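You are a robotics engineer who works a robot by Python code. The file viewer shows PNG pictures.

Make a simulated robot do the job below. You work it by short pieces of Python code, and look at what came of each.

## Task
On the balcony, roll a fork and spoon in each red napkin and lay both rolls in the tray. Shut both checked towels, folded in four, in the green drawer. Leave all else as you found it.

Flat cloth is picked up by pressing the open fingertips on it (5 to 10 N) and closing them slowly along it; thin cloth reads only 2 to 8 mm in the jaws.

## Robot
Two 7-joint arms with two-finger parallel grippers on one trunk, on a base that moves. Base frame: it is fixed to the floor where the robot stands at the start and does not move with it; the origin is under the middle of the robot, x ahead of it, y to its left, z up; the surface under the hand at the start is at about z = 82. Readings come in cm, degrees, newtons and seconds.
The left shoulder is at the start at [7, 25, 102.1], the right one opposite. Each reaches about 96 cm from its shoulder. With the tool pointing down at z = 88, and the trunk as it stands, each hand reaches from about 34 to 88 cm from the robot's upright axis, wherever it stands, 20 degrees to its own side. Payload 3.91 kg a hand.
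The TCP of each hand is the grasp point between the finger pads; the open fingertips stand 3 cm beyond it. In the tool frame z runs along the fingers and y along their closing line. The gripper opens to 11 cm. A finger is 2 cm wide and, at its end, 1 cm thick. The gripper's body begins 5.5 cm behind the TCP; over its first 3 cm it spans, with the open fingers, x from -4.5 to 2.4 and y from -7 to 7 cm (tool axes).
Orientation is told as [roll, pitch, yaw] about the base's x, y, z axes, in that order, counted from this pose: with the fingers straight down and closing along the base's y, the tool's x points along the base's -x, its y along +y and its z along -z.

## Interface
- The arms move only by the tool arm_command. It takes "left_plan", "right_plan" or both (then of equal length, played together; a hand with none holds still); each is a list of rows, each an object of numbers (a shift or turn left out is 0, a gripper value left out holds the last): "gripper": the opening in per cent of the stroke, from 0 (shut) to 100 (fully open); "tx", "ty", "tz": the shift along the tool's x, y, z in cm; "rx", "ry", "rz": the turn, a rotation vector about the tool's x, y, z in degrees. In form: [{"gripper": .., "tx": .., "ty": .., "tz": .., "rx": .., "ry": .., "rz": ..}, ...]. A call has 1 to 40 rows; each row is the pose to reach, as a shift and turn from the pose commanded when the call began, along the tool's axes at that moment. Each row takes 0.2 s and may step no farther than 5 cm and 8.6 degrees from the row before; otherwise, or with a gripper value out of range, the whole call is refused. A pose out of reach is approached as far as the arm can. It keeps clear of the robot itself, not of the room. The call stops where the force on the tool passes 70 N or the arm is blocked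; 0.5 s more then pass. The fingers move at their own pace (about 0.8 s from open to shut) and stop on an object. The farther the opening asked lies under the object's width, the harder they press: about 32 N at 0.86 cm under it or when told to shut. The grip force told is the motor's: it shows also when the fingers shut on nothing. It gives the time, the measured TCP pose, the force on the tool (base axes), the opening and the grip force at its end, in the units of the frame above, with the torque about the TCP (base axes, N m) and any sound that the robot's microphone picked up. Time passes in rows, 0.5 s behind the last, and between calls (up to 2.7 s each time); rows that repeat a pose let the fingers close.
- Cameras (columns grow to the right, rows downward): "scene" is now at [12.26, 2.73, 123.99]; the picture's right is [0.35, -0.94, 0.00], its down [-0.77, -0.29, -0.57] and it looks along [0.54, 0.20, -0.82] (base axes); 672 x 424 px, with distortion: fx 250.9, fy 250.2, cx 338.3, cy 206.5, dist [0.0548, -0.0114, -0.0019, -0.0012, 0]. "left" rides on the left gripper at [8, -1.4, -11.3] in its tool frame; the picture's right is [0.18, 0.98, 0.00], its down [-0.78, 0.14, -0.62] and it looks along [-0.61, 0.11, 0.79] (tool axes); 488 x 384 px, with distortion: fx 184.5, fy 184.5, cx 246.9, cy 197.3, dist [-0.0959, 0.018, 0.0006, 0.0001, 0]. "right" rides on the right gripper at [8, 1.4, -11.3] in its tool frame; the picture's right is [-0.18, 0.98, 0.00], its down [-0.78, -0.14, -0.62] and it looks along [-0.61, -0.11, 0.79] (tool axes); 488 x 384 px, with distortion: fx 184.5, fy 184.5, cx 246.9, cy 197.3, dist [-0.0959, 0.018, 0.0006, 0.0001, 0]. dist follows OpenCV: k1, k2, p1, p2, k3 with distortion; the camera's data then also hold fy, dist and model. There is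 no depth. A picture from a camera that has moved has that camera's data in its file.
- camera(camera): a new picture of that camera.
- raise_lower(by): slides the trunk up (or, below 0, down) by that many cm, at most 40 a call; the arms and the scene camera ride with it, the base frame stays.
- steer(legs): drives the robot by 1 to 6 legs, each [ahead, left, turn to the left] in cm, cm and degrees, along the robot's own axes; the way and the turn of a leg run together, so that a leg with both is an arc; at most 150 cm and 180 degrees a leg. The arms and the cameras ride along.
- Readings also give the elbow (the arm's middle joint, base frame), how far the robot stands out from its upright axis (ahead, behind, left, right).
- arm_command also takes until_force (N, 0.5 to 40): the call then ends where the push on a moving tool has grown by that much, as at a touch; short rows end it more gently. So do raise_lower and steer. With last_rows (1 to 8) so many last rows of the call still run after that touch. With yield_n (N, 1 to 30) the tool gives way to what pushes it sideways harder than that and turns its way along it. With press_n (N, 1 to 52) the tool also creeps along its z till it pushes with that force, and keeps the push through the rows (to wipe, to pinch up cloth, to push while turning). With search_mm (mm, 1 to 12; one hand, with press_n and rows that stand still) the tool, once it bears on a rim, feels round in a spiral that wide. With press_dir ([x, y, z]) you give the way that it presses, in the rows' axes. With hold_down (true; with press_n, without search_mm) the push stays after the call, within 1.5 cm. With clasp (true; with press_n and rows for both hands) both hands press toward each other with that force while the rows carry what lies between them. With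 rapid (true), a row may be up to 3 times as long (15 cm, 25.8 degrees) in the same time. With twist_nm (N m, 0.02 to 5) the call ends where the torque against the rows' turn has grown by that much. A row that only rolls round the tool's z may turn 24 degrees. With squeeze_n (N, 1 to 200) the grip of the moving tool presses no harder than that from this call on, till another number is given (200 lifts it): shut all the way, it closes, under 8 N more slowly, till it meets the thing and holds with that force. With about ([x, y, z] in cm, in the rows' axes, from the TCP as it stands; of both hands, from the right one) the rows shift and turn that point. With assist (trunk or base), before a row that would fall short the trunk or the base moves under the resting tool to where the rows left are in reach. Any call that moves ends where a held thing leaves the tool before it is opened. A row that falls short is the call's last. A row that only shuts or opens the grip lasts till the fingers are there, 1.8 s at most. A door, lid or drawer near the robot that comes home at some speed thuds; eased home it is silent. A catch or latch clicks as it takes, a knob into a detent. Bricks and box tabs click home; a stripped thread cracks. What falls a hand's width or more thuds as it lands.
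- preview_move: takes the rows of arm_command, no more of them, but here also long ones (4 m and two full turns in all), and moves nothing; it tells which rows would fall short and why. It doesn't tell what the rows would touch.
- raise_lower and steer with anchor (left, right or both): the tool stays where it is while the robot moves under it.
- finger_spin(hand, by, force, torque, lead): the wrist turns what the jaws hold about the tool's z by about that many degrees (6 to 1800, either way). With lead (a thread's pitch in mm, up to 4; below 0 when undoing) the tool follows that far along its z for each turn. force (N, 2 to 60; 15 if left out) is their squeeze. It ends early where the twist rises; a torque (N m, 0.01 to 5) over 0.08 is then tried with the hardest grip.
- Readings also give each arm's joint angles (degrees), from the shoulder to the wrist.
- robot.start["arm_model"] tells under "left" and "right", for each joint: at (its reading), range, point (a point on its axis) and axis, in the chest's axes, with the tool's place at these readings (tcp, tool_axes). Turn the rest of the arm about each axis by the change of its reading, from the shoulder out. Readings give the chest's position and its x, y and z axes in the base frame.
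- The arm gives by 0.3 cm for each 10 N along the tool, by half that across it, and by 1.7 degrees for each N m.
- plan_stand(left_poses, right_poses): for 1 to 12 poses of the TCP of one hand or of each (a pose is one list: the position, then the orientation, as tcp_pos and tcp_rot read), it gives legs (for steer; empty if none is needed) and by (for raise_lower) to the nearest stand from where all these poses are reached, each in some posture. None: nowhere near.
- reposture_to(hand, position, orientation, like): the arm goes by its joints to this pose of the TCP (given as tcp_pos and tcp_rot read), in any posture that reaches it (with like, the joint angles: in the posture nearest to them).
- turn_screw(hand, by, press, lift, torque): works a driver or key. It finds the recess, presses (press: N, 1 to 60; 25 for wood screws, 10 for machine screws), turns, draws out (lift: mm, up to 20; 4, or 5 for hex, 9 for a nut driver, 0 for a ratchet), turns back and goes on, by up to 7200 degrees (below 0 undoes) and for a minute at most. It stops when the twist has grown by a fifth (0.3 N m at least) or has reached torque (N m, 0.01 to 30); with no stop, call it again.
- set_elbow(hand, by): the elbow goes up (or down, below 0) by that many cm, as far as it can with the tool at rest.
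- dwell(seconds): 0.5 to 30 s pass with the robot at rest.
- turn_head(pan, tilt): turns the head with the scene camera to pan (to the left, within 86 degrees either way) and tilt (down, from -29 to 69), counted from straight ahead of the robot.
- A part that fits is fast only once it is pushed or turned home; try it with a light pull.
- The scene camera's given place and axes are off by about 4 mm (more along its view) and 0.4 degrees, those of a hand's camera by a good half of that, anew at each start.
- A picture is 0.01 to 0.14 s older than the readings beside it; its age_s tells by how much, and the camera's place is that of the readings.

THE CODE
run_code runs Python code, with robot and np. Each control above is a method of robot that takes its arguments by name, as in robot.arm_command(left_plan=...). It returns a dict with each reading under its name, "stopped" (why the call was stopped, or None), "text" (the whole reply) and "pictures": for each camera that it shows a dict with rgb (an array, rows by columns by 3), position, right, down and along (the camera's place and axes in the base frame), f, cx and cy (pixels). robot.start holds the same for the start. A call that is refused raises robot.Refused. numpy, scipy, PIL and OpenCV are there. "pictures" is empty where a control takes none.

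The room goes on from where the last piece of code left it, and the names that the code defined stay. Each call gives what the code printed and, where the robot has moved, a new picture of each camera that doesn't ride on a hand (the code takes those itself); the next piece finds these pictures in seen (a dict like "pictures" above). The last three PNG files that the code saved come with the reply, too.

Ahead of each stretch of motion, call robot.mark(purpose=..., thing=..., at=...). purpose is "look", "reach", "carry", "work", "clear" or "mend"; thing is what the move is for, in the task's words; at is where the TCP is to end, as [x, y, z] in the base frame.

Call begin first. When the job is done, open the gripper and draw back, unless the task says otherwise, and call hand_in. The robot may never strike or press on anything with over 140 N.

Request:
begin()

```text
The code runs in /workdir/runs/start0.
time: 0.0
left_tcp_pos: [37.75, 37.02, 85.1]
left_tcp_rot: [-0.3, 0.3, -0.3]
left_wrist_force: [0.0, 0.0, 0.0]
left_wrist_torque: [0.0, 0.0, 0.0]
left_width: 10.99
left_grip_force: 0.0
left_joint angles: [40.7, 80.2, -32.9, 135.7, 90.9, -100.9, 51.5]
left_elbow: [13.4, 64.2, 97.22]
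right_tcp_pos: [60.09, -0.04, 88.79]
right_tcp_rot: [0.1, 0.3, -0.4]
right_wrist_force: [0.0, 0.0, 0.0]
right_wrist_torque: [0.0, 0.0, 0.0]
right_width: 10.99
right_grip_force: 0.1
right_joint angles: [92.3, 16.3, -84.4, 87.0, -87.9, 96.2, -108.7]
right_elbow: [45.9, -34.31, 103.91]
trunk travel left (down, up): [-45.6, 48.4]
robot x, y, heading: [0.2, 0.14, 0.0]
stands out: [65.0, 29.0, 72.0, 41.0]
chest position: [0.35, 0.14, 102.08]
chest axes: [[1.0, 0.0, -0.0034], [0.0, 1.0, -0.0015], [0.0034, 0.0015, 1.0]]
head pan, tilt: [20.4, 55.0]
at 0 s; pictures: scene
```

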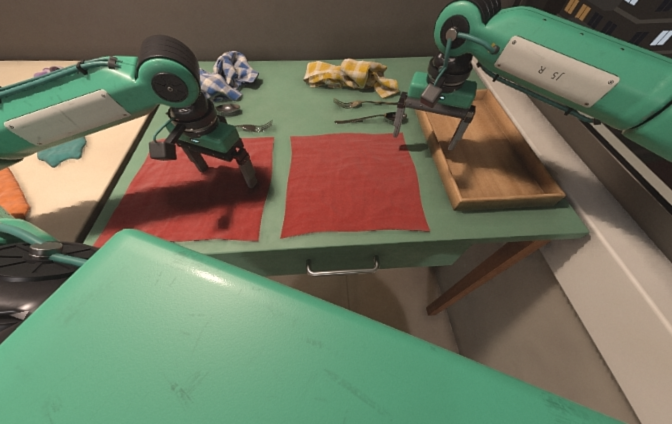

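```python
import numpy as np, cv2, json
from PIL import Image
print(robot.start.keys())
print(robot.start.get('arm_model'))
P={}
for c in ['scene','left','right']:
    r=robot.camera(camera=c)
    p=r['pictures'][c]
    P[c]=p
    print(c,{k:v for k,v in p.items() if k!='rgb'})
    im=Image.fromarray(p['rgb']); im=im.resize((im.width*2,im.height*2),Image.LANCZOS); im.save(f'{c}0.png')
print(r['text'])
```

```text
dict_keys(['stopped', 'text', 'time', 'left_tcp_pos', 'left_tcp_rot', 'left_wrist_force', 'left_wrist_torque', 'left_width', 'left_grip_force', 'left_joint angles', 'left_elbow', 'right_tcp_pos', 'right_tcp_rot', 'right_wrist_force', 'right_wrist_torque', 'right_width', 'right_grip_force', 'right_joint angles', 'right_elbow', 'trunk travel left (down, up)', 'robot x, y, heading', 'stands out', 'chest position', 'chest axes', 'head pan, tilt', 'pictures', 'arm_model'])
{'left': {'at': [40.73, 80.16, -32.9, 135.74, 90.86, -100.94, 51.45], 'range': [[-66.0, 170.0], [-23.0, 147.0], [-147.0, 147.0], [2.0, 144.0], [-164.0, 164.0], [-115.0, 115.0], [-172.0, 172.0]], 'point': [[6.65, 17.29, 0.08], [6.65, 24.85, 0.09], [7.99, 36.67, -1.44], [13.1, 64.08, -4.72], [21.85, 56.2, -2.41], [37.13, 36.81, 2.45], [37.14, 36.79, -3.05]], 'axis': [[0.0, -1.0, -0.0015], [0.7556, -0.001, 0.6551], [-0.112, -0.9855, 0.1277], [0.1315, -0.1421, -0.9811], [-0.6072, 0.7707, -0.193], [-0.7855, -0.6189, -0.0004], [-0.0024, 0.0024, 1.0]], 'slides': [False, False, False, False, False, False, False], 'tcp': [37.18, 36.76, -16.55], 'tool_axes': [[-1.0, 0.0054, -0.0024], [0.0054, 1.0, -0.0024], [0.0024, -0.0024, -1.0]]}, 'right': {'at': [92.3, 16.34, -84.4, 87.04, -87.93, 96.17, -108.7], 'range': [[-66.0, 170.0], [-23.0, 147.0], [-147.0, 147.0], [2.0, 144.0], [-164.0, 164.0], [-115.0, 115.0], [-172.0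, 172.0]], 'point': [[6.65, -17.59, 0.03], [6.65, -25.15, 0.02], [18.15, -28.53, 0.52], [45.55, -34.5, 1.9], [51.28, -24.04, 3.31], [59.45, -0.41, 6.16], [59.45, -0.38, 0.66]], 'axis': [[0.0, -1.0, -0.0015], [0.0436, 0.0015, -0.999], [0.9587, -0.2814, 0.0414], [-0.0708, -0.0952, 0.9929], [0.3246, 0.939, 0.1132], [-0.9451, 0.3267, 0.0003], [0.0016, 0.0056, -1.0]], 'slides': [False, False, False, False, False, False, False], 'tcp': [59.48, -0.31, -12.84], 'tool_axes': [[-1.0, 0.0064, -0.0016], [0.0064, 1.0, 0.0056], [0.0016, 0.0056, -1.0]]}}
scene {'position': array([ 12.26,   2.73, 123.99]), 'right': array([ 3.492e-01, -9.370e-01,  2.000e-04]), 'down': array([-0.7693, -0.2868, -0.5709]), 'along': array([ 0.535 ,  0.1992, -0.821 ]), 'f': 250.9, 'cx': 338.3, 'cy': 206.5, 'fy': 250.2, 'dist': array([ 0.0548, -0.0114, -0.0019, -0.0012,  0.    ]), 'model': 'radial', 'age_s': 0.028}
left {'position': array([29.83, 35.72, 96.47]), 'right': array([-0.1735,  0.9848, -0.0041]), 'down': array([0.7789, 0.1397, 0.6115]), 'along': array([ 0.6027,  0.103 , -0.7913]), 'f': 184.5, 'cx': 246.9, 'cy': 197.3, 'fy': 184.5, 'dist': array([-0.0959,  0.018 ,  0.0006,  0.0001,  0.    ]), 'model': 'radial', 'age_s': 0.02}
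right {'position': array([ 52.22,   1.43, 100.11]), 'right': array([0.1838, 0.9829, 0.002 ]), 'down': array([ 0.7778, -0.1466,  0.6111]), 'along': array([ 0.601 , -0.1108, -0.7916]), 'f': 184.5, 'cx': 246.9, 'cy': 197.3, 'fy': 184.5, 'dist': array([-0.0959,  0.018 ,  0.0006,  0.0001,  0.    ]), 'model': 'radial', 'age_s': 0.032}
taken
at 0 s; pictures: scene0.png, left0.png, right0.png
```

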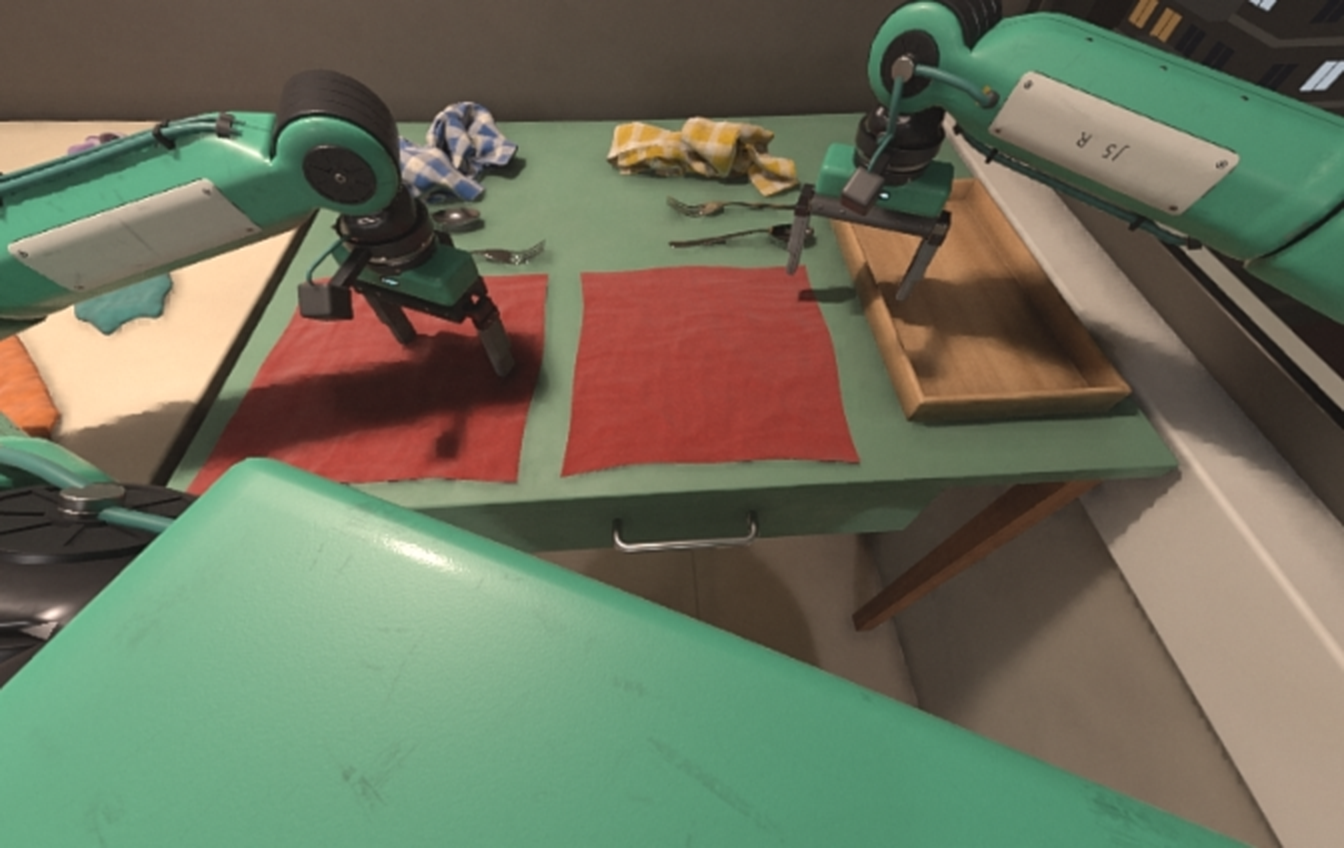

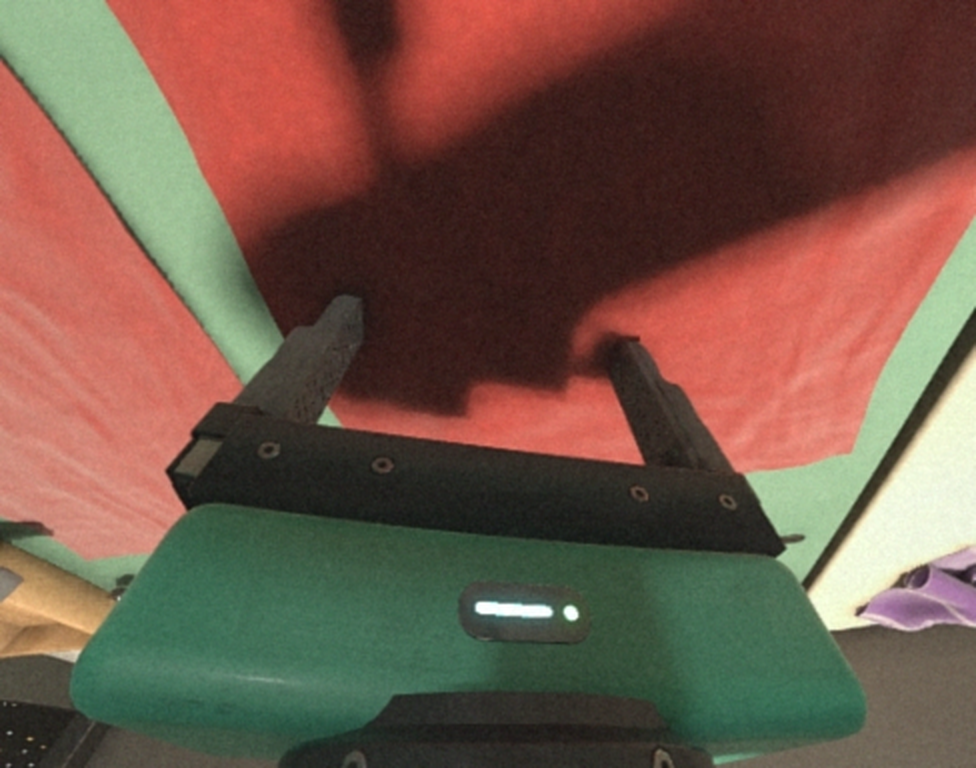

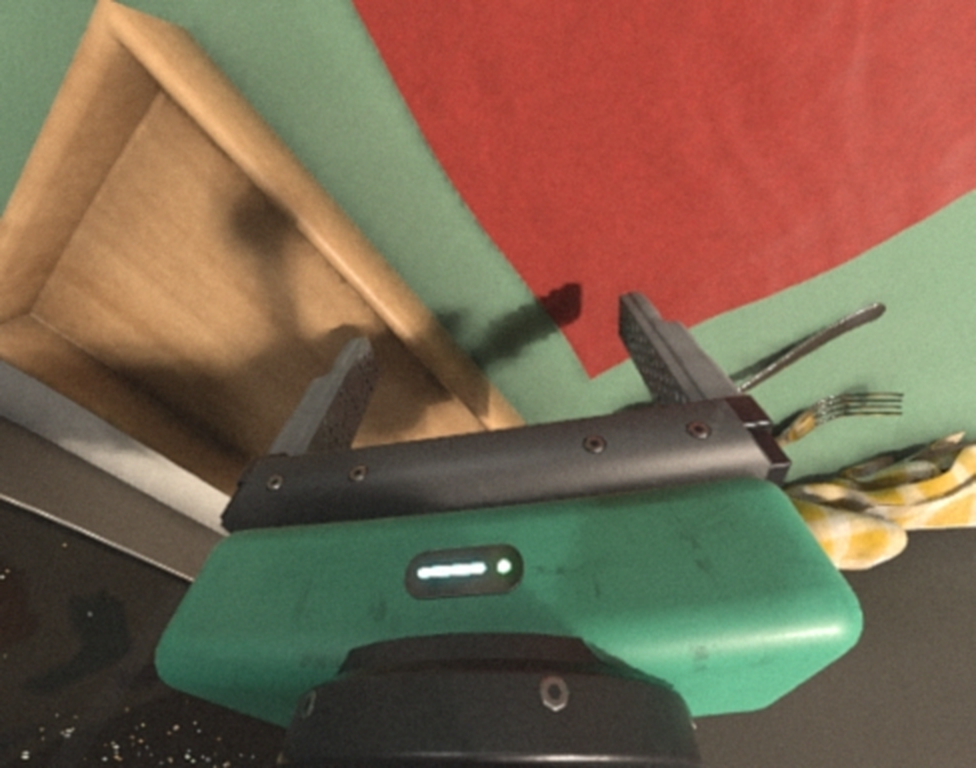

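```python
from scipy.spatial.transform import Rotation as Rot
from PIL import ImageDraw
def Kd(p):
    return np.array([[p['f'],0,p['cx']],[0,p.get('fy',p['f']),p['cy']],[0,0,1.]]), np.array(p.get('dist',np.zeros(5)),float)
def ray(p,u,v):
    K,d=Kd(p)
    n=cv2.undistortPointsIter(np.array([[[u,v]]],float),K,d,None,None,(3,100,1e-9))[0,0]
    r=n[0]*np.array(p['right'])+n[1]*np.array(p['down'])+np.array(p['along'])
    return np.array(p['position'],float), r/np.linalg.norm(r)
def onz(p,u,v,z):
    o,r=ray(p,u,v); return o+r*(z-o[2])/r[2]
def proj(p,X):
    X=np.atleast_2d(np.array(X,float))-np.array(p['position'])
    c=np.stack([X@np.array(p['right']),X@np.array(p['down']),X@np.array(p['along'])],1)
    K,d=Kd(p)
    x=c[:,0]/c[:,2]; y=c[:,1]/c[:,2]; r2=x*x+y*y
    rad=1+d[0]*r2+d[1]*r2**2+d[4]*r2**3
    xd=x*rad+2*d[2]*x*y+d[3]*(r2+2*x*x); yd=y*rad+d[2]*(r2+2*y*y)+2*d[3]*x*y
    uv=np.stack([K[0,0]*xd+K[0,2],K[1,1]*yd+K[1,2]],1)
    bad=(c[:,2]<=0.01)|(r2>3.6)
    uv[bad]=-1e4
    return uv
def tri(obs):
    A=np.zeros((3,3));b=np.zeros(3);R=[]
    for p,u,v in obs:
        o,r=ray(p,u,v); M=np.eye(3)-np.outer(r,r); A+=M;b+=M@o;R.append((o,M))
    X=np.linalg.solve(A,b)
    return X,[round(float(np.linalg.norm(M@(X-o))),2) for o,M in R]
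# rectified: s across the picture, u up; ang: rotation of the table frame
def ortho0(p,z,xr,yr,s=8,name='o.png'):
    xs=np.arange(xr[1],xr[0],-1/s); ys=np.arange(yr[1],yr[0],-1/s)
    Y,X=np.meshgrid(ys,xs)
    uv=proj(p,np.stack([X.ravel(),Y.ravel(),np.full(X.size,z)],1)).astype(np.float32)
    im=cv2.remap(p['rgb'],uv[:,0].reshape(X.shape),uv[:,1].reshape(X.shape),cv2.INTER_CUBIC)
    im=Image.fromarray(im); d=ImageDraw.Draw(im)
    for x in range(int(np.ceil(xr[0]/10))*10,int(xr[1])+1,10):
        r=(xr[1]-x)*s; d.line([(0,r),(im.width,r)],fill=(255,255,255),width=1); d.text((2,r+1),f'x{x}',fill=(255,255,0))
    for y in range(int(np.ceil(yr[0]/10))*10,int(yr[1])+1,10):
        c=(yr[1]-y)*s; d.line([(c,0),(c,im.height)],fill=(255,255,255),width=1); d.text((c+2,2),f'y{y}',fill=(255,255,0))
    im.save(name)
ortho0(P['scene'],82,(10,120),(-50,100),8)
print(tri([(P['scene'],805/2,266/2),(P['right'],592/2,378/2)]))
print(tri([(P['scene'],669/2,244/2),(P['right'],884/2,307/2)]))
print(tri([(P['scene'],912/2,403/2),(P['right'],108/2,10/2)]))
for uv in [(805,266),(582,272),(562,476),(860,462),(548,275),(517,483),(1178,468),(400,505),(530,120),(850,114)]:
    print(uv,onz(P['scene'],uv[0]/2,uv[1]/2,82).round(1))
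```

```text
(array([65.49760624,  5.19608302, 82.66900285]), [0.38, 0.38])
(array([64.55643469, 23.14591509, 81.6223561 ]), [0.48, 0.48])
(array([46.76729878, -8.83199587, 85.19323108]), [0.54, 0.54])
(805, 266) [66.6  5.6 82. ]
(582, 272) [55.7 31.6 82. ]
(562, 476) [29.1 20.4 82. ]
(860, 462) [40.4 -5.4 82. ]
(548, 275) [53.7 35.3 82. ]
(517, 483) [27.1 24.  82. ]
(1178, 468) [ 49.8 -32.2  82. ]
(400, 505) [21.6 32.5 82. ]
(530, 120) [86.5 56.2 82. ]
(850, 114) [107.   7.  82.]
at 0 s; pictures: o.png
```

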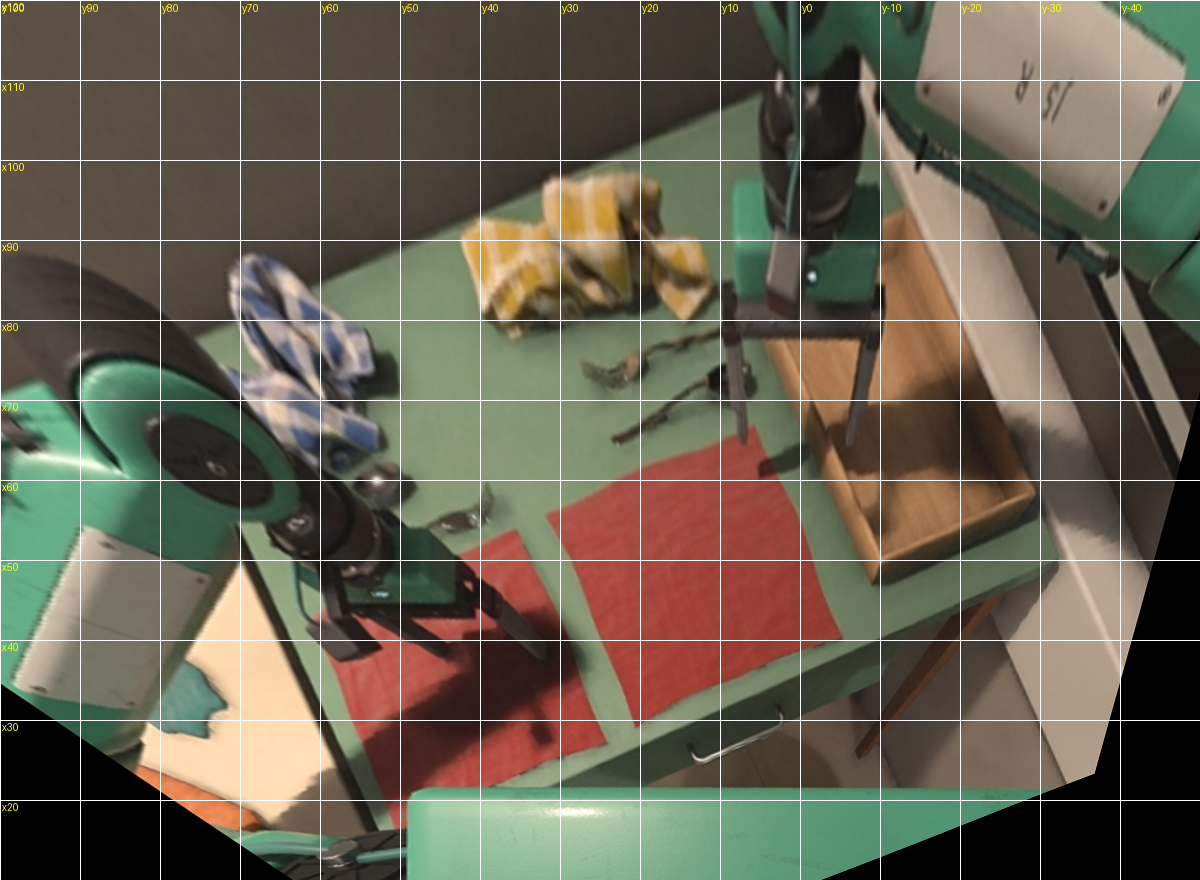

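```python
A=np.radians(23.5)
RT=Rot.from_euler('z',A).as_matrix()   # table->base
def t2b(x): return np.array(x,float)@RT.T
def b2t(x): return np.array(x,float)@RT
R0=np.diag([-1.,1,-1])
def rpy2R(r): return Rot.from_euler('xyz',r,degrees=True).as_matrix()@R0
def R2rpy(R): return Rot.from_matrix(R@R0.T).as_euler('xyz',degrees=True)
def Rx(a): return Rot.from_euler('x',a,degrees=True).as_matrix()
def Ry(a): return Rot.from_euler('y',a,degrees=True).as_matrix()
def Rz(a): return Rot.from_euler('z',a,degrees=True).as_matrix()
def ori(yaw=0,pu=0,pv=0):
    # table-frame tool orientation: yaw about z, then wrist leaning to +u by pu, to +v by pv
    return Ry(pu)@Rx(-pv)@Rz(yaw)@R0
def pt(p,u,v,z): return b2t(onz(p,u,v,z))
def prj(p,X): return proj(p,t2b(np.atleast_2d(X)))
def trit(obs):
    X,e=tri(obs); return b2t(X).round(2),e
def ortho(p,z,ur,vr,s=10,name='o.png',grid=5,pts=None,gain=1.0):
    xs=ur[1]-(np.arange(int((ur[1]-ur[0])*s))+.5)/s; ys=vr[1]-(np.arange(int((vr[1]-vr[0])*s))+.5)/s
    Y,X=np.meshgrid(ys,xs)
    uv=prj(p,np.stack([X.ravel(),Y.ravel(),np.full(X.size,z)],1)).astype(np.float32)
    a=cv2.remap(p['rgb'],uv[:,0].reshape(X.shape),uv[:,1].reshape(X.shape),cv2.INTER_CUBIC)
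    if gain!=1: a=(255*(a/255.)**(1/gain)).astype(np.uint8)
    im=Image.fromarray(a); d=ImageDraw.Draw(im,'RGBA')
    if grid:
      for x in range(int(np.ceil(ur[0]/grid))*grid,int(ur[1])+1,grid):
        r=(ur[1]-x)*s; d.line([(0,r),(im.width,r)],fill=(255,255,255,70),width=1); d.text((2,r+1),f'u{x}',fill=(255,255,0))
      for y in range(int(np.ceil(vr[0]/grid))*grid,int(vr[1])+1,grid):
        c=(vr[1]-y)*s; d.line([(c,0),(c,im.height)],fill=(255,255,255,70),width=1); d.text((c+2,2),f'v{y}',fill=(255,255,0))
    for q in (pts or []):
        c=(vr[1]-q[1])*s; r=(ur[1]-q[0])*s; d.ellipse([c-3,r-3,c+3,r+3],outline=(0,255,255))
    if name: im.save(name)
    return a
def crop(p,box=None,k=2,name='c.png',gain=1.0,rot=False):
    a=p['rgb']
    if gain!=1: a=(255*(a/255.)**(1/gain)).astype(np.uint8)
    im=Image.fromarray(a)
    if box: im=im.crop(box)
    im=im.resize((int(im.width*k),int(im.height*k)),Image.BICUBIC)
    if rot: im=im.rotate(180)
    im.save(name)
def cam(c): return robot.camera(camera=c)['pictures'][c]
AM=robot.start['arm_model']
def fk(h,q):
    m=AM[h]; R=np.eye(3); t=np.zeros(3); pts=[];axs=[]
    for i in range(7):
        p=np.array(m['point'][i]); a=np.array(m['axis'][i]); a=a/np.linalg.norm(a)
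        pts.append(R@p+t); axs.append(R@a)
        Ri=Rot.from_rotvec(a*np.radians(q[i]-m['at'][i])).as_matrix()
        t=R@(p-Ri@p)+t; R=R@Ri
    return R@np.array(m['tcp'])+t, R@np.array(m['tool_axes']).T, np.array(pts), np.array(axs)
ortho(P['scene'],82,(25,105),(-55,50),11)
print(fk('left',robot.start['left_joint angles'])[:2])
print(fk('left',[0]*7)[:3])
```

```text
(array([ 37.18136082,  36.77970646, -16.55951033]), array([[-1.00000987,  0.0035169 ,  0.00167527],
       [ 0.00351775,  1.00000695, -0.00293441],
       [-0.00167265, -0.0029415 , -1.00000005]]))
(array([  6.99656246,  24.98664082, -95.8989347 ]), array([[-1.00001152e+00, -2.62361855e-05,  3.46081580e-03],
       [-1.58728235e-05,  1.00001657e+00,  1.34815067e-03],
       [-3.44792098e-03,  1.33512373e-03, -9.99998863e-01]]), array([[ 6.65000000e+00,  1.72900000e+01,  8.00000000e-02],
       [ 6.64912566e+00,  2.48499995e+01,  9.03245569e-02],
       [ 6.68834605e+00,  2.48705116e+01, -1.19032963e+01],
       [ 8.78774531e+00,  2.49148097e+01, -3.98991739e+01],
       [ 6.83104274e+00,  2.49274698e+01, -5.17382682e+01],
       [ 6.91985979e+00,  2.49653070e+01, -7.68989673e+01],
       [ 6.94225459e+00,  2.49659996e+01, -8.23989671e+01]]))
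at 0 s; pictures: o.png
```

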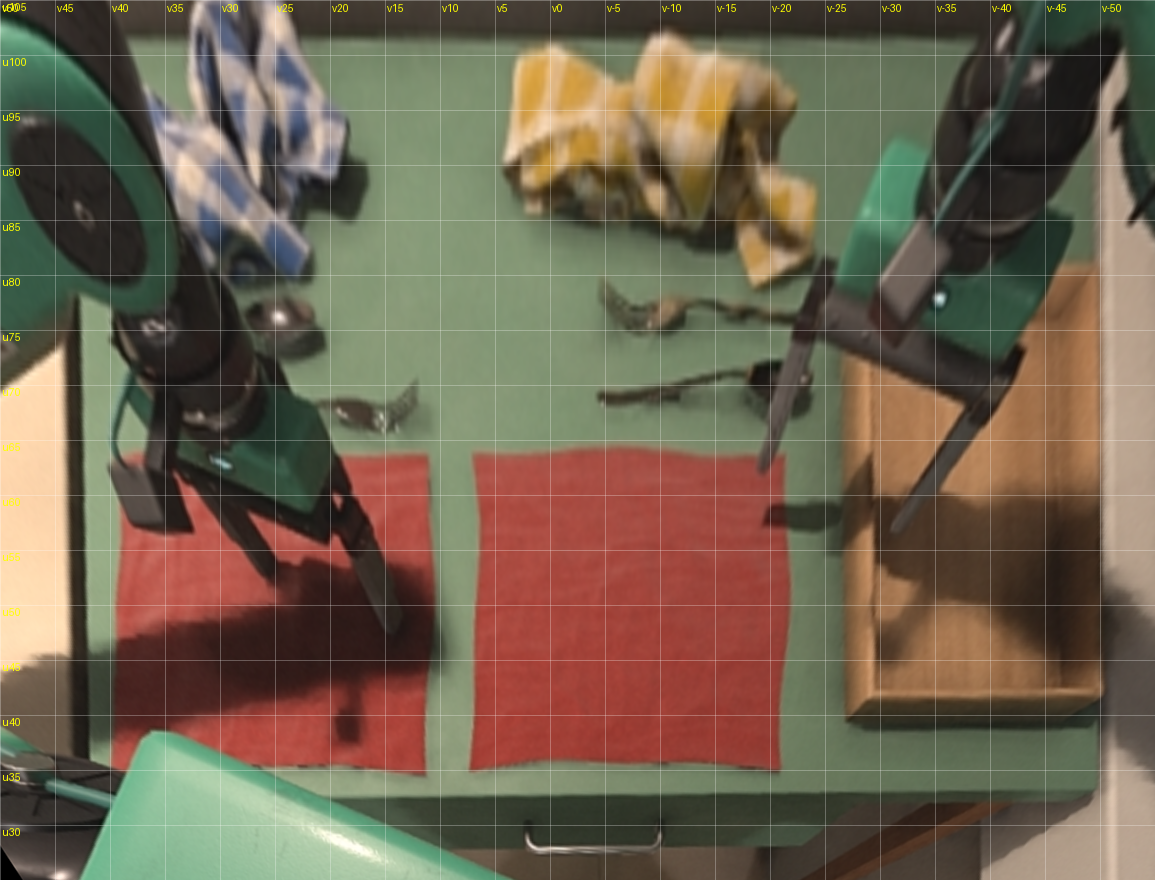

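```python
robot.mark(purpose='look',thing='table and the room beside the robot',at=[37.75,37.02,105.1])
r=robot.raise_lower(by=20)
print(r['text'])
S1=cam('scene'); crop(S1,name='a.png')
r=robot.turn_head(pan=86,tilt=45)
S2=cam('scene'); crop(S2,name='b.png')
```

```text
time: 2.9
left_tcp_pos: [37.83, 37.06, 105.04]
left_tcp_rot: [-0.4, 0.4, -0.3]
left_wrist_force: [0.1, 0.0, -0.2]
left_wrist_torque: [0.01, 0.0, 0.0]
left_width: 10.99
left_grip_force: 0.1
left_joint angles: [40.4, 80.2, -32.8, 135.8, 90.8, -100.8, 51.4]
left_elbow: [13.4, 64.2, 117.22]
right_tcp_pos: [60.14, -0.01, 108.69]
right_tcp_rot: [0.1, 0.4, -0.4]
right_wrist_force: [-0.1, 0.0, 0.1]
right_wrist_torque: [0.0, -0.01, 0.01]
right_width: 10.99
right_grip_force: 0.1
right_joint angles: [92.2, 16.3, -84.4, 87.1, -88.0, 96.2, -108.6]
right_elbow: [45.9, -34.31, 123.79]
trunk travel left (down, up): [-65.6, 28.4]
robot x, y, heading: [0.2, 0.14, 0.0]
stands out: [65.0, 29.0, 72.0, 41.0]
chest position: [0.46, 0.2, 122.08]
chest axes: [[1.0, 0.0, -0.0037], [0.0, 1.0, -0.0017], [0.0037, 0.0017, 1.0]]
head pan, tilt: [20.4, 55.0]
at 5 s; pictures: scene, a.png, b.png
```

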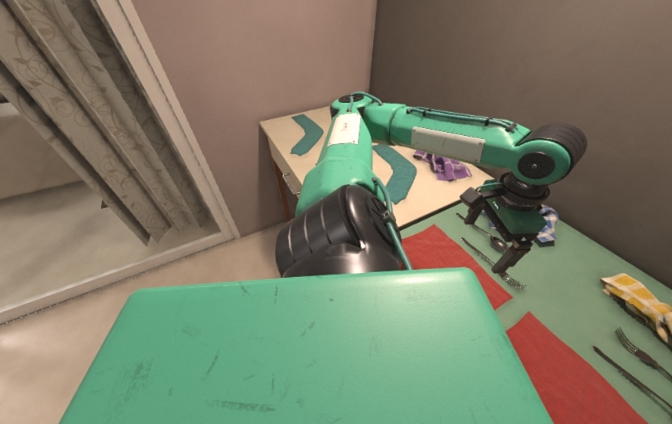

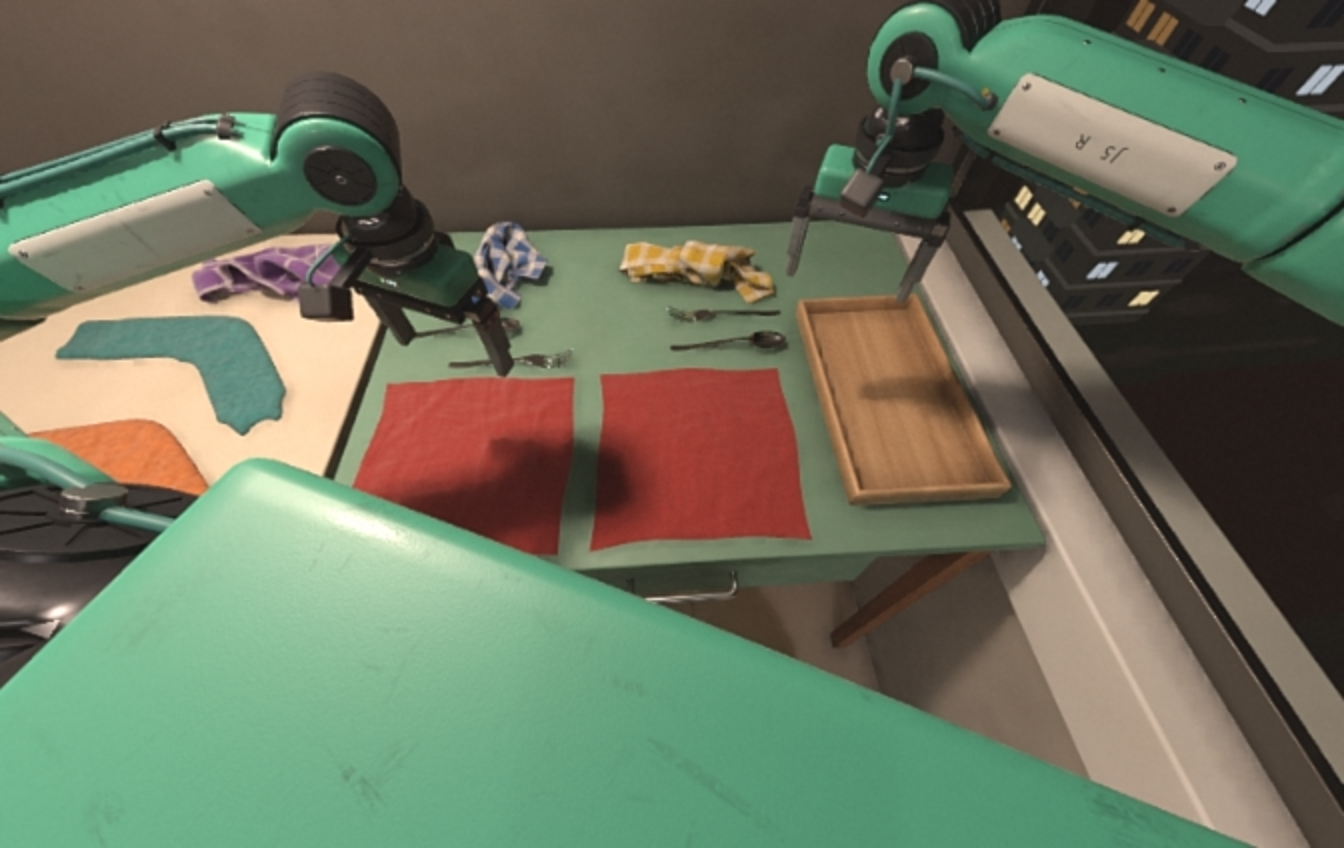

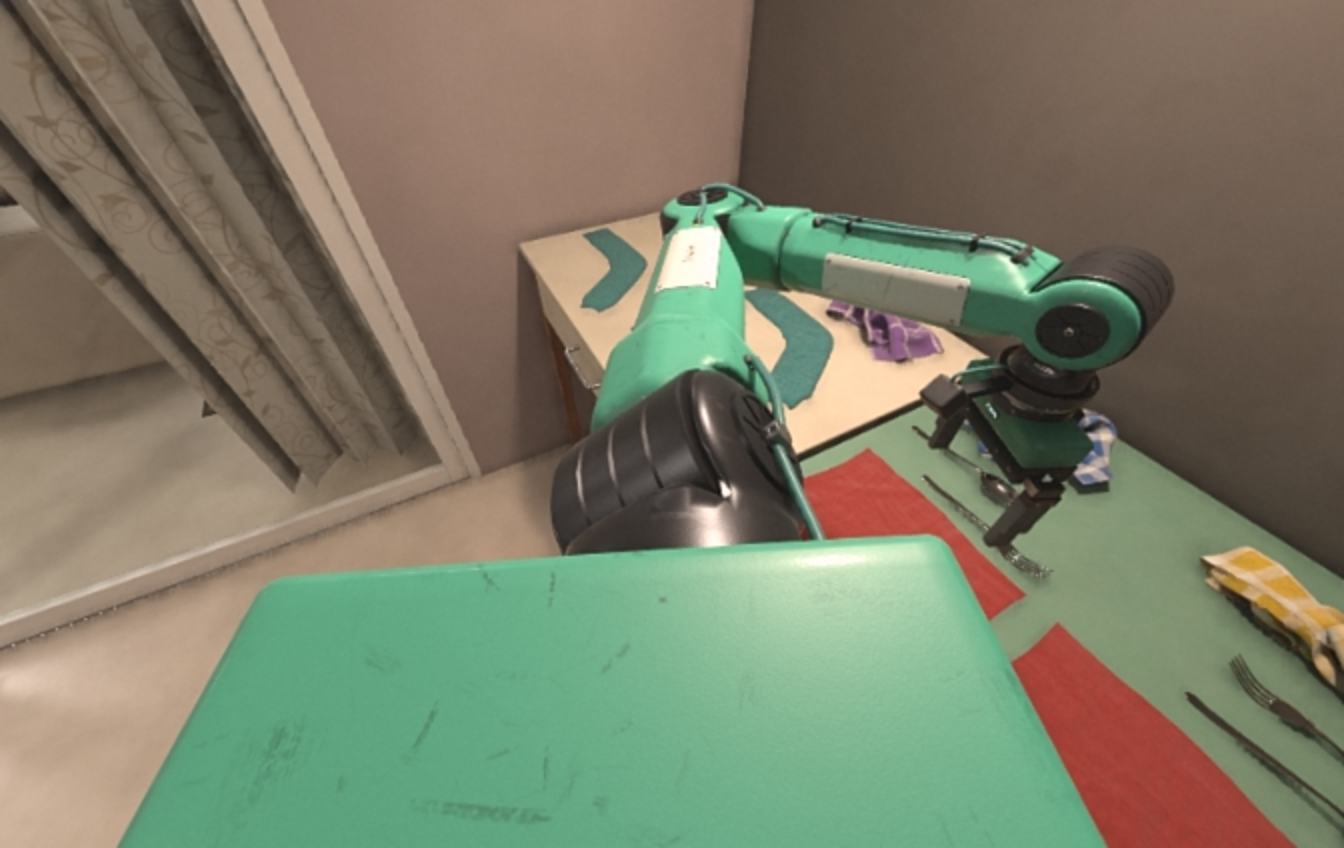

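```python
def mosaic(items,name,k=8):
    ims=[Image.fromarray(p['rgb']).crop(b) for p,b in items]
    ims=[i.resize((int(i.width*k),int(i.height*k)),Image.BICUBIC) for i in ims]
    W=sum(i.width for i in ims);H=max(i.height for i in ims)
    o=Image.new('RGB',(W,H));x=0
    for i in ims: o.paste(i,(x,0));x+=i.width
    o.save(name)
mosaic([(S1,(90,115,175,160)),(S2,(405,140,480,190))],'a.png',9)
mosaic([(P['scene'],(195,45,265,105)),(P['scene'],(298,50,405,105))],'b.png',8)
mosaic([(P['left'],(420,260,488,330)),(P['right'],(385,205,488,295))],'c.png',8)
```

```text
at 5 s; pictures: a.png, b.png, c.png
```

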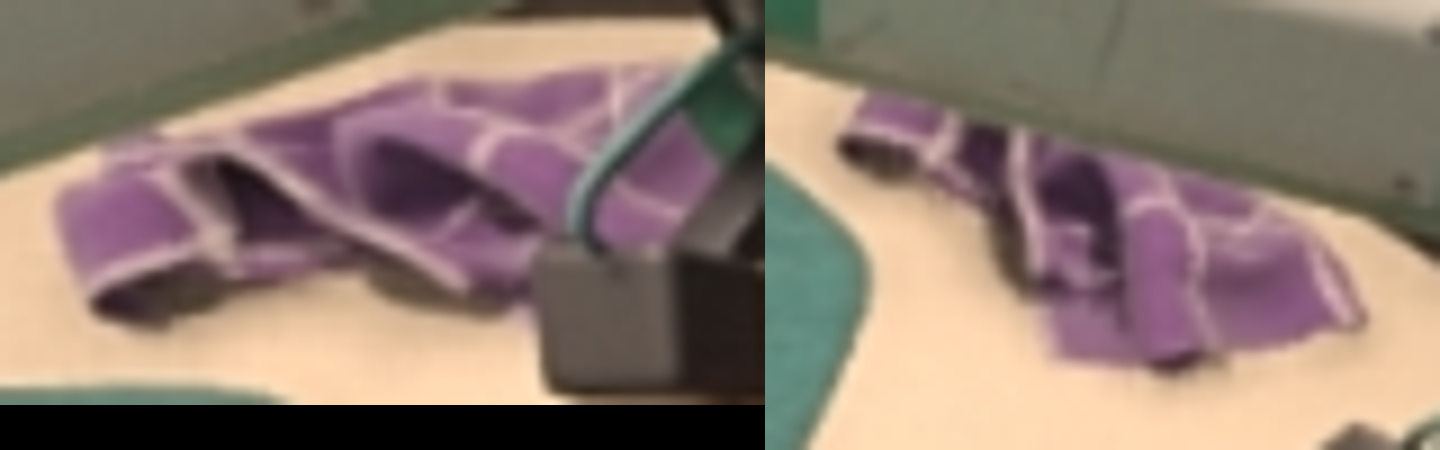

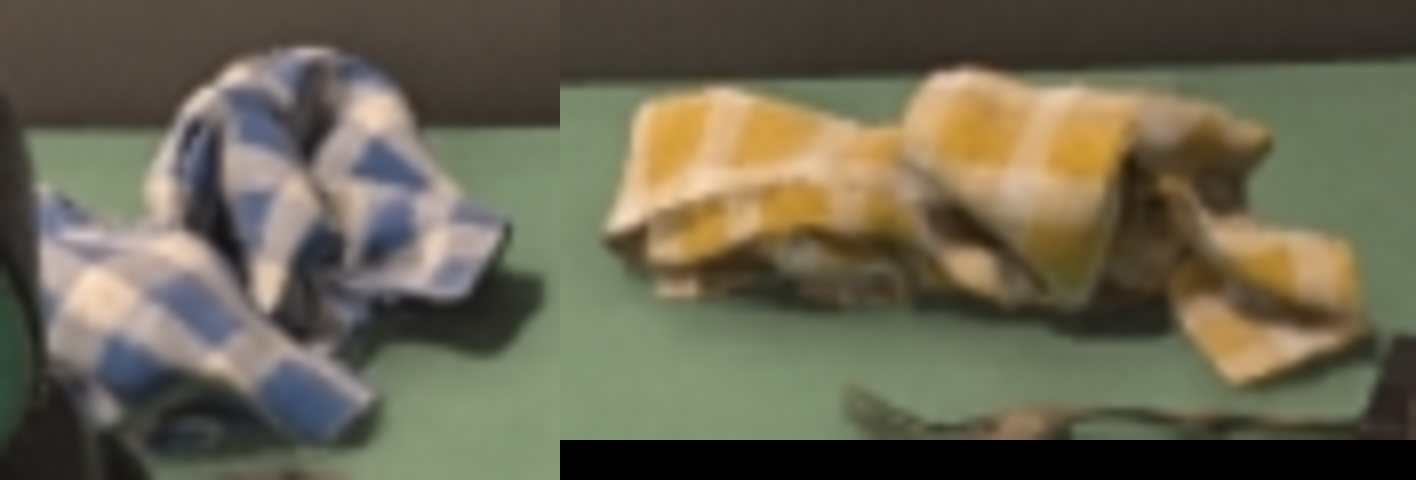

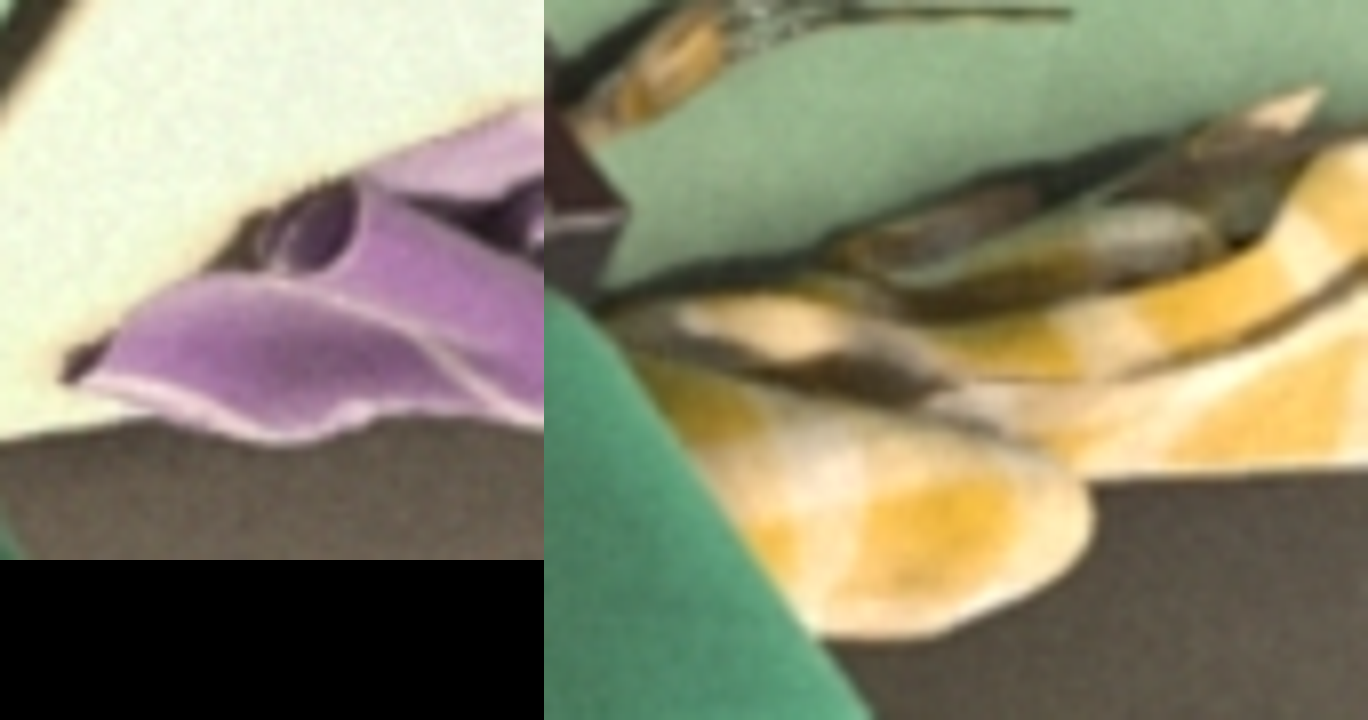

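```python
robot.mark(purpose='look',thing='room behind the robot',at=[60.14,-0.01,108.69])
r=robot.turn_head(pan=-86,tilt=40)
S3=cam('scene'); crop(S3,name='a.png')
ortho(S1,82,(25,105),(-55,50),11,name='b.png')
print(trit([(P['scene'],805/2,266/2),(S1,778/2,369/2)]))
print(trit([(P['scene'],582/2,272/2),(S1,600/2,375/2),(S2,1058/2,623/2)]))
print(trit([(P['scene'],548/2,275/2),(S1,574/2,378/2),(S2,1025/2,595/2)]))
print(trit([(P['scene'],562/2,476/2),(S1,590/2,550/2)]))
print(trit([(P['scene'],860/2,462/2),(S1,812/2,539/2)]))
print(trit([(P['scene'],1178/2,468/2),(S1,1045/2,543/2)]))
print('tray',trit([(P['scene'],1129/2,392/2),(S1,1010/2,487/2)]))
print('handle',trit([(P['scene'],748/2,541/2),(S1,731/2,595/2)]))
```

```text
(array([ 62.86, -21.23,  82.38]), [0.02, 0.02])
(array([62.19,  6.77, 83.04]), [0.31, 0.33, 0.5])
(array([61.97, 10.84, 82.89]), [0.28, 0.28, 0.48])
(array([35.43,  7.42, 80.92]), [0.07, 0.07])
(array([ 34.85, -20.9 ,  82.15]), [0.08, 0.08])
(array([ 33.3 , -50.18,  81.25]), [0.13, 0.13])
tray (array([ 39.45, -46.39,  85.11]), [0.07, 0.07])
handle (array([ 30.78, -10.79,  73.52]), [0.01, 0.01])
at 8 s; pictures: scene, a.png, b.png
```

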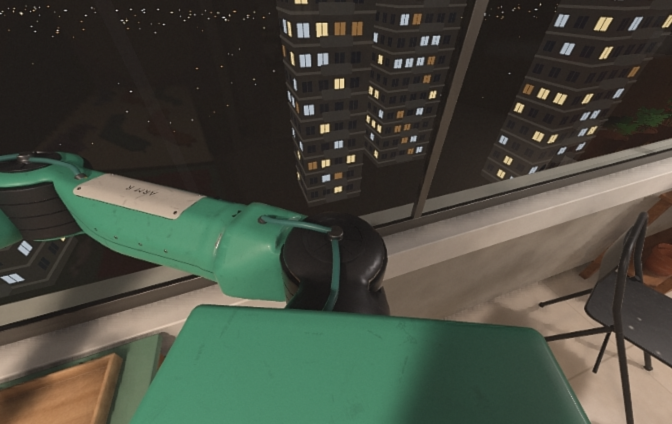

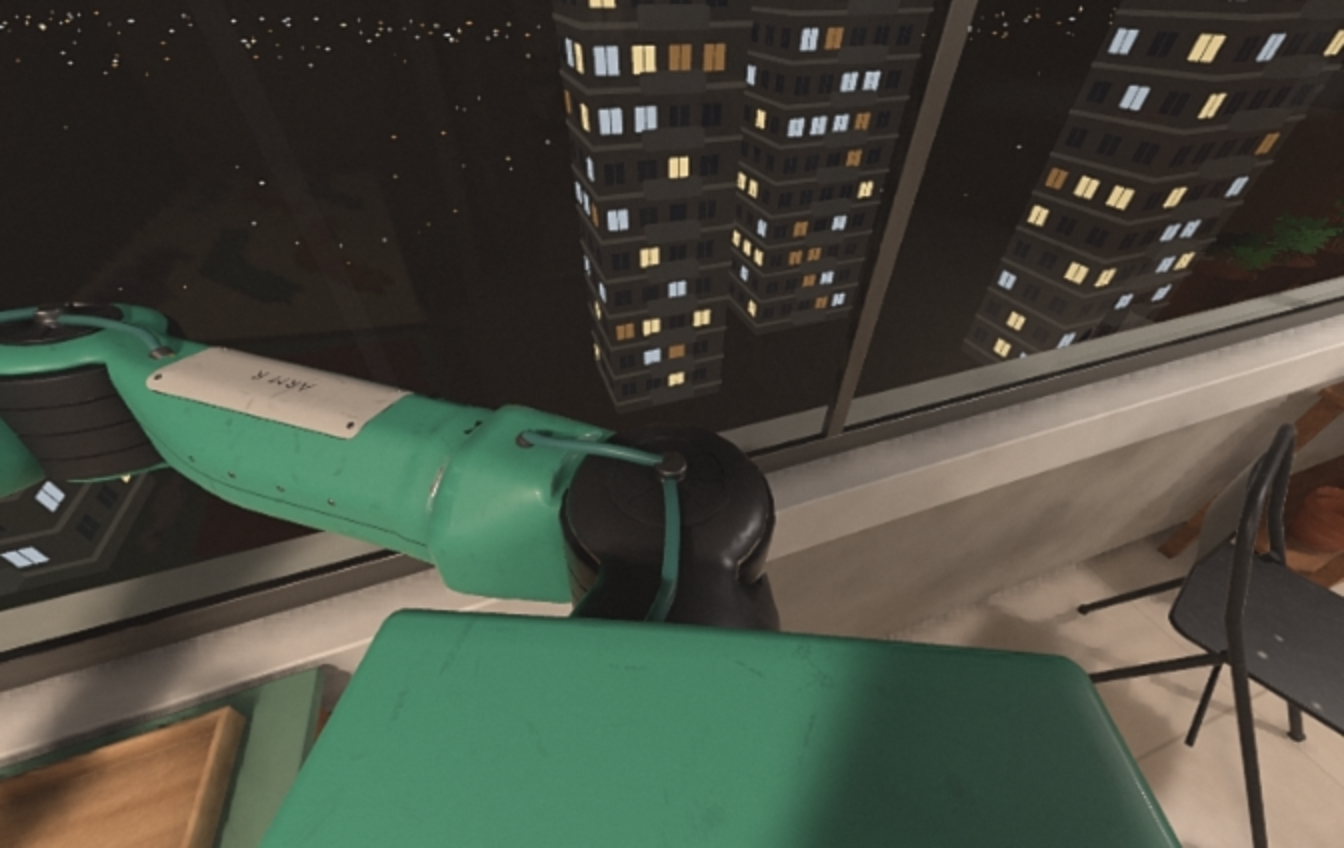

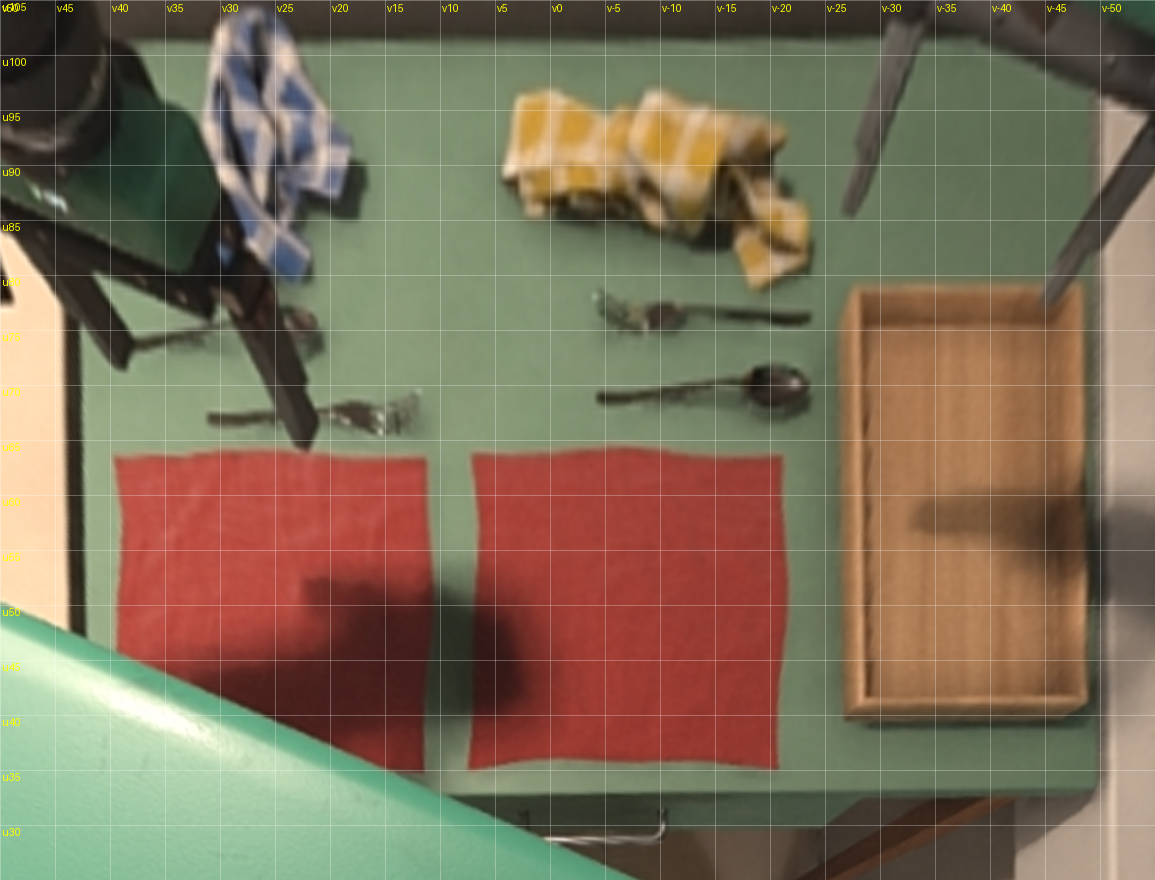

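```python
for uv in [(1082,609),(1190,743),(1297,738),(1260,848),(1165,552),(900,637),(1050,580)]:
    print(uv,pt(S3,uv[0]/2,uv[1]/2,0).round(1))
for z in (80,90): print('chair top',z,pt(S3,1288/2,428/2,z).round(1))
print('seat',pt(S3,1172/2,615/2,45).round(1), pt(S3,1344/2,735/2,45).round(1))
for z in (85,90,95,100): print('sill',z,pt(S3,835/2,435/2,z).round(1),pt(S3,800/2,555/2,z).round(1), pt(S1,1200/2,560/2,z).round(1))
print(trit([(S1,965/2,211/2),(P['scene'],1344/2,455/2)]))
print('left wall',pt(S2,480/2,477/2,0).round(1),pt(S2,0,650/2,0).round(1))
ortho(S3,0,(-200,60),(-120,60),4,name='a.png',grid=20)
```

```text
(1082, 609) [-141.4  -45.8    0. ]
(1190, 743) [-133.7  -11.6    0. ]
(1297, 738) [-159.6   -4.1    0. ]
(1260, 848) [-126.6    6.9    0. ]
(1165, 552) [-185.3  -52.3    0. ]
(900, 637) [-84.  -55.9   0. ]
(1050, 580) [-141.   -56.2    0. ]
chair top 80 [-132.1  -41.5   80. ]
chair top 90 [-111.8  -36.7   90. ]
seat [-113.1  -28.2   45. ] [-117.9   -3.6   45. ]
sill 85 [-47.1 -63.5  85. ] [-28.3 -43.4  85. ] [ 29.5 -63.5  85. ]
sill 90 [-43.  -59.1  90. ] [-25.8 -40.7  90. ] [ 28.  -58.3  90. ]
sill 95 [-39.  -54.7  95. ] [-23.3 -38.   95. ] [ 26.6 -53.2  95. ]
sill 100 [-35.  -50.4 100. ] [-20.8 -35.3 100. ] [ 25.1 -48.  100. ]
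(array([ 11.91,   0.69, 135.91]), [8.43, 8.43])
left wall [ -2.1 137.6   0. ] [-125.6  137.9    0. ]
at 8 s; pictures: a.png
```

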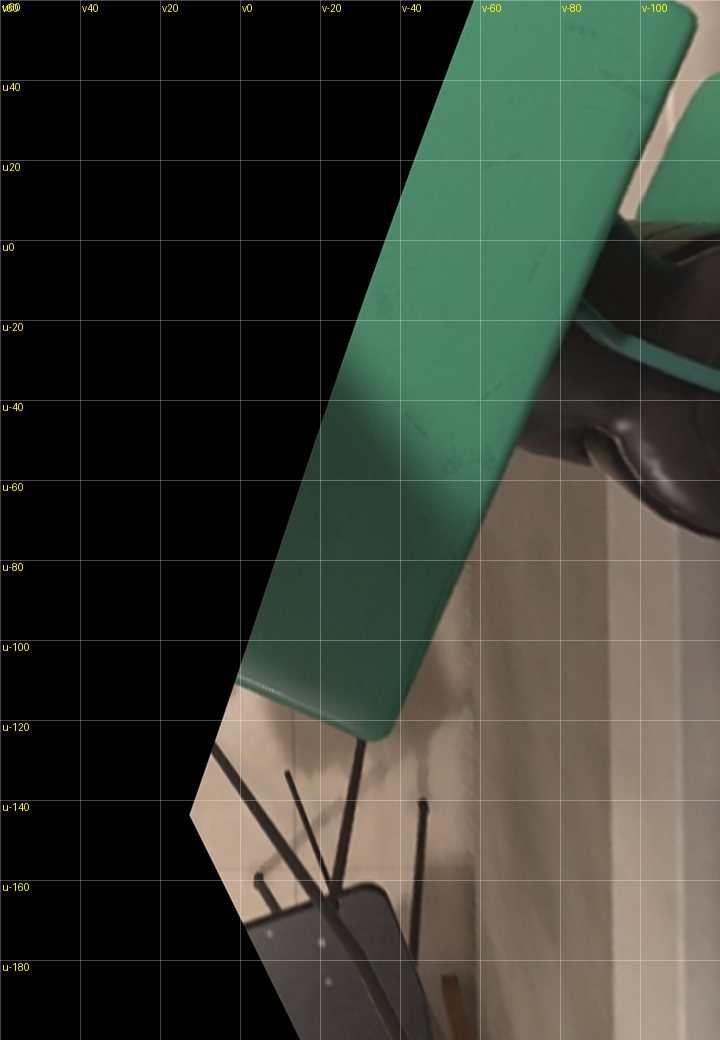

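```python
def base_t(r):
    x,y,h=r['robot x, y, heading']; q=b2t([x,y,0]); return q[0],q[1],h-23.5
def leg_to(r,u,v,h=0):
    u0,v0,h0=base_t(r); dh=h-h0
    d=Rz(-(h0+dh/2))@np.array([u-u0,v-v0,0.])
    s=np.sinc(np.radians(dh/2)/np.pi)
    return [float(d[0]/s),float(d[1]/s),float(dh)]
robot.mark(purpose='reach',thing='forks and spoons',at=t2b([60,9,108.7]).tolist())
r=robot.turn_head(pan=0,tilt=52)
r=robot.steer(legs=[leg_to(r,0,9)])
print(r['text']); print(base_t(r))
S=cam('scene'); crop(S,name='a.png'); ortho(S,82,(25,105),(-55,50),11,name='b.png')
```

```text
time: 11.9
left_tcp_pos: [16.3, 56.96, 105.11]
left_tcp_rot: [-0.4, 0.3, 23.0]
left_wrist_force: [0.0, -0.4, -0.4]
left_wrist_torque: [0.06, 0.0, 0.0]
left_width: 10.99
left_grip_force: 0.0
left_joint angles: [40.5, 80.1, -32.7, 135.8, 90.9, -100.9, 51.5]
left_elbow: [-16.93, 72.28, 117.21]
right_tcp_pos: [51.46, 31.78, 108.74]
right_tcp_rot: [0.1, 0.4, 23.0]
right_wrist_force: [0.0, -0.1, 0.2]
right_wrist_torque: [0.0, -0.01, 0.0]
right_width: 10.99
right_grip_force: 0.1
right_joint angles: [92.2, 16.4, -84.3, 87.1, -88.0, 96.3, -108.6]
right_elbow: [51.99, -5.39, 123.8]
trunk travel left (down, up): [-65.6, 28.4]
robot x, y, heading: [-3.82, 8.01, 23.6]
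stands out: [65.0, 29.0, 72.0, 41.0]
chest position: [-3.43, 8.34, 122.1]
chest axes: [[0.9182, 0.3961, -0.0035], [-0.3961, 0.9182, -0.0014], [0.0027, 0.0026, 1.0]]
head pan, tilt: [0.0, 52.1]
(np.float64(-0.30918944205995164), np.float64(8.868872639119283), 0.10000000000000142)
at 12 s; pictures: scene, a.png, b.png
```

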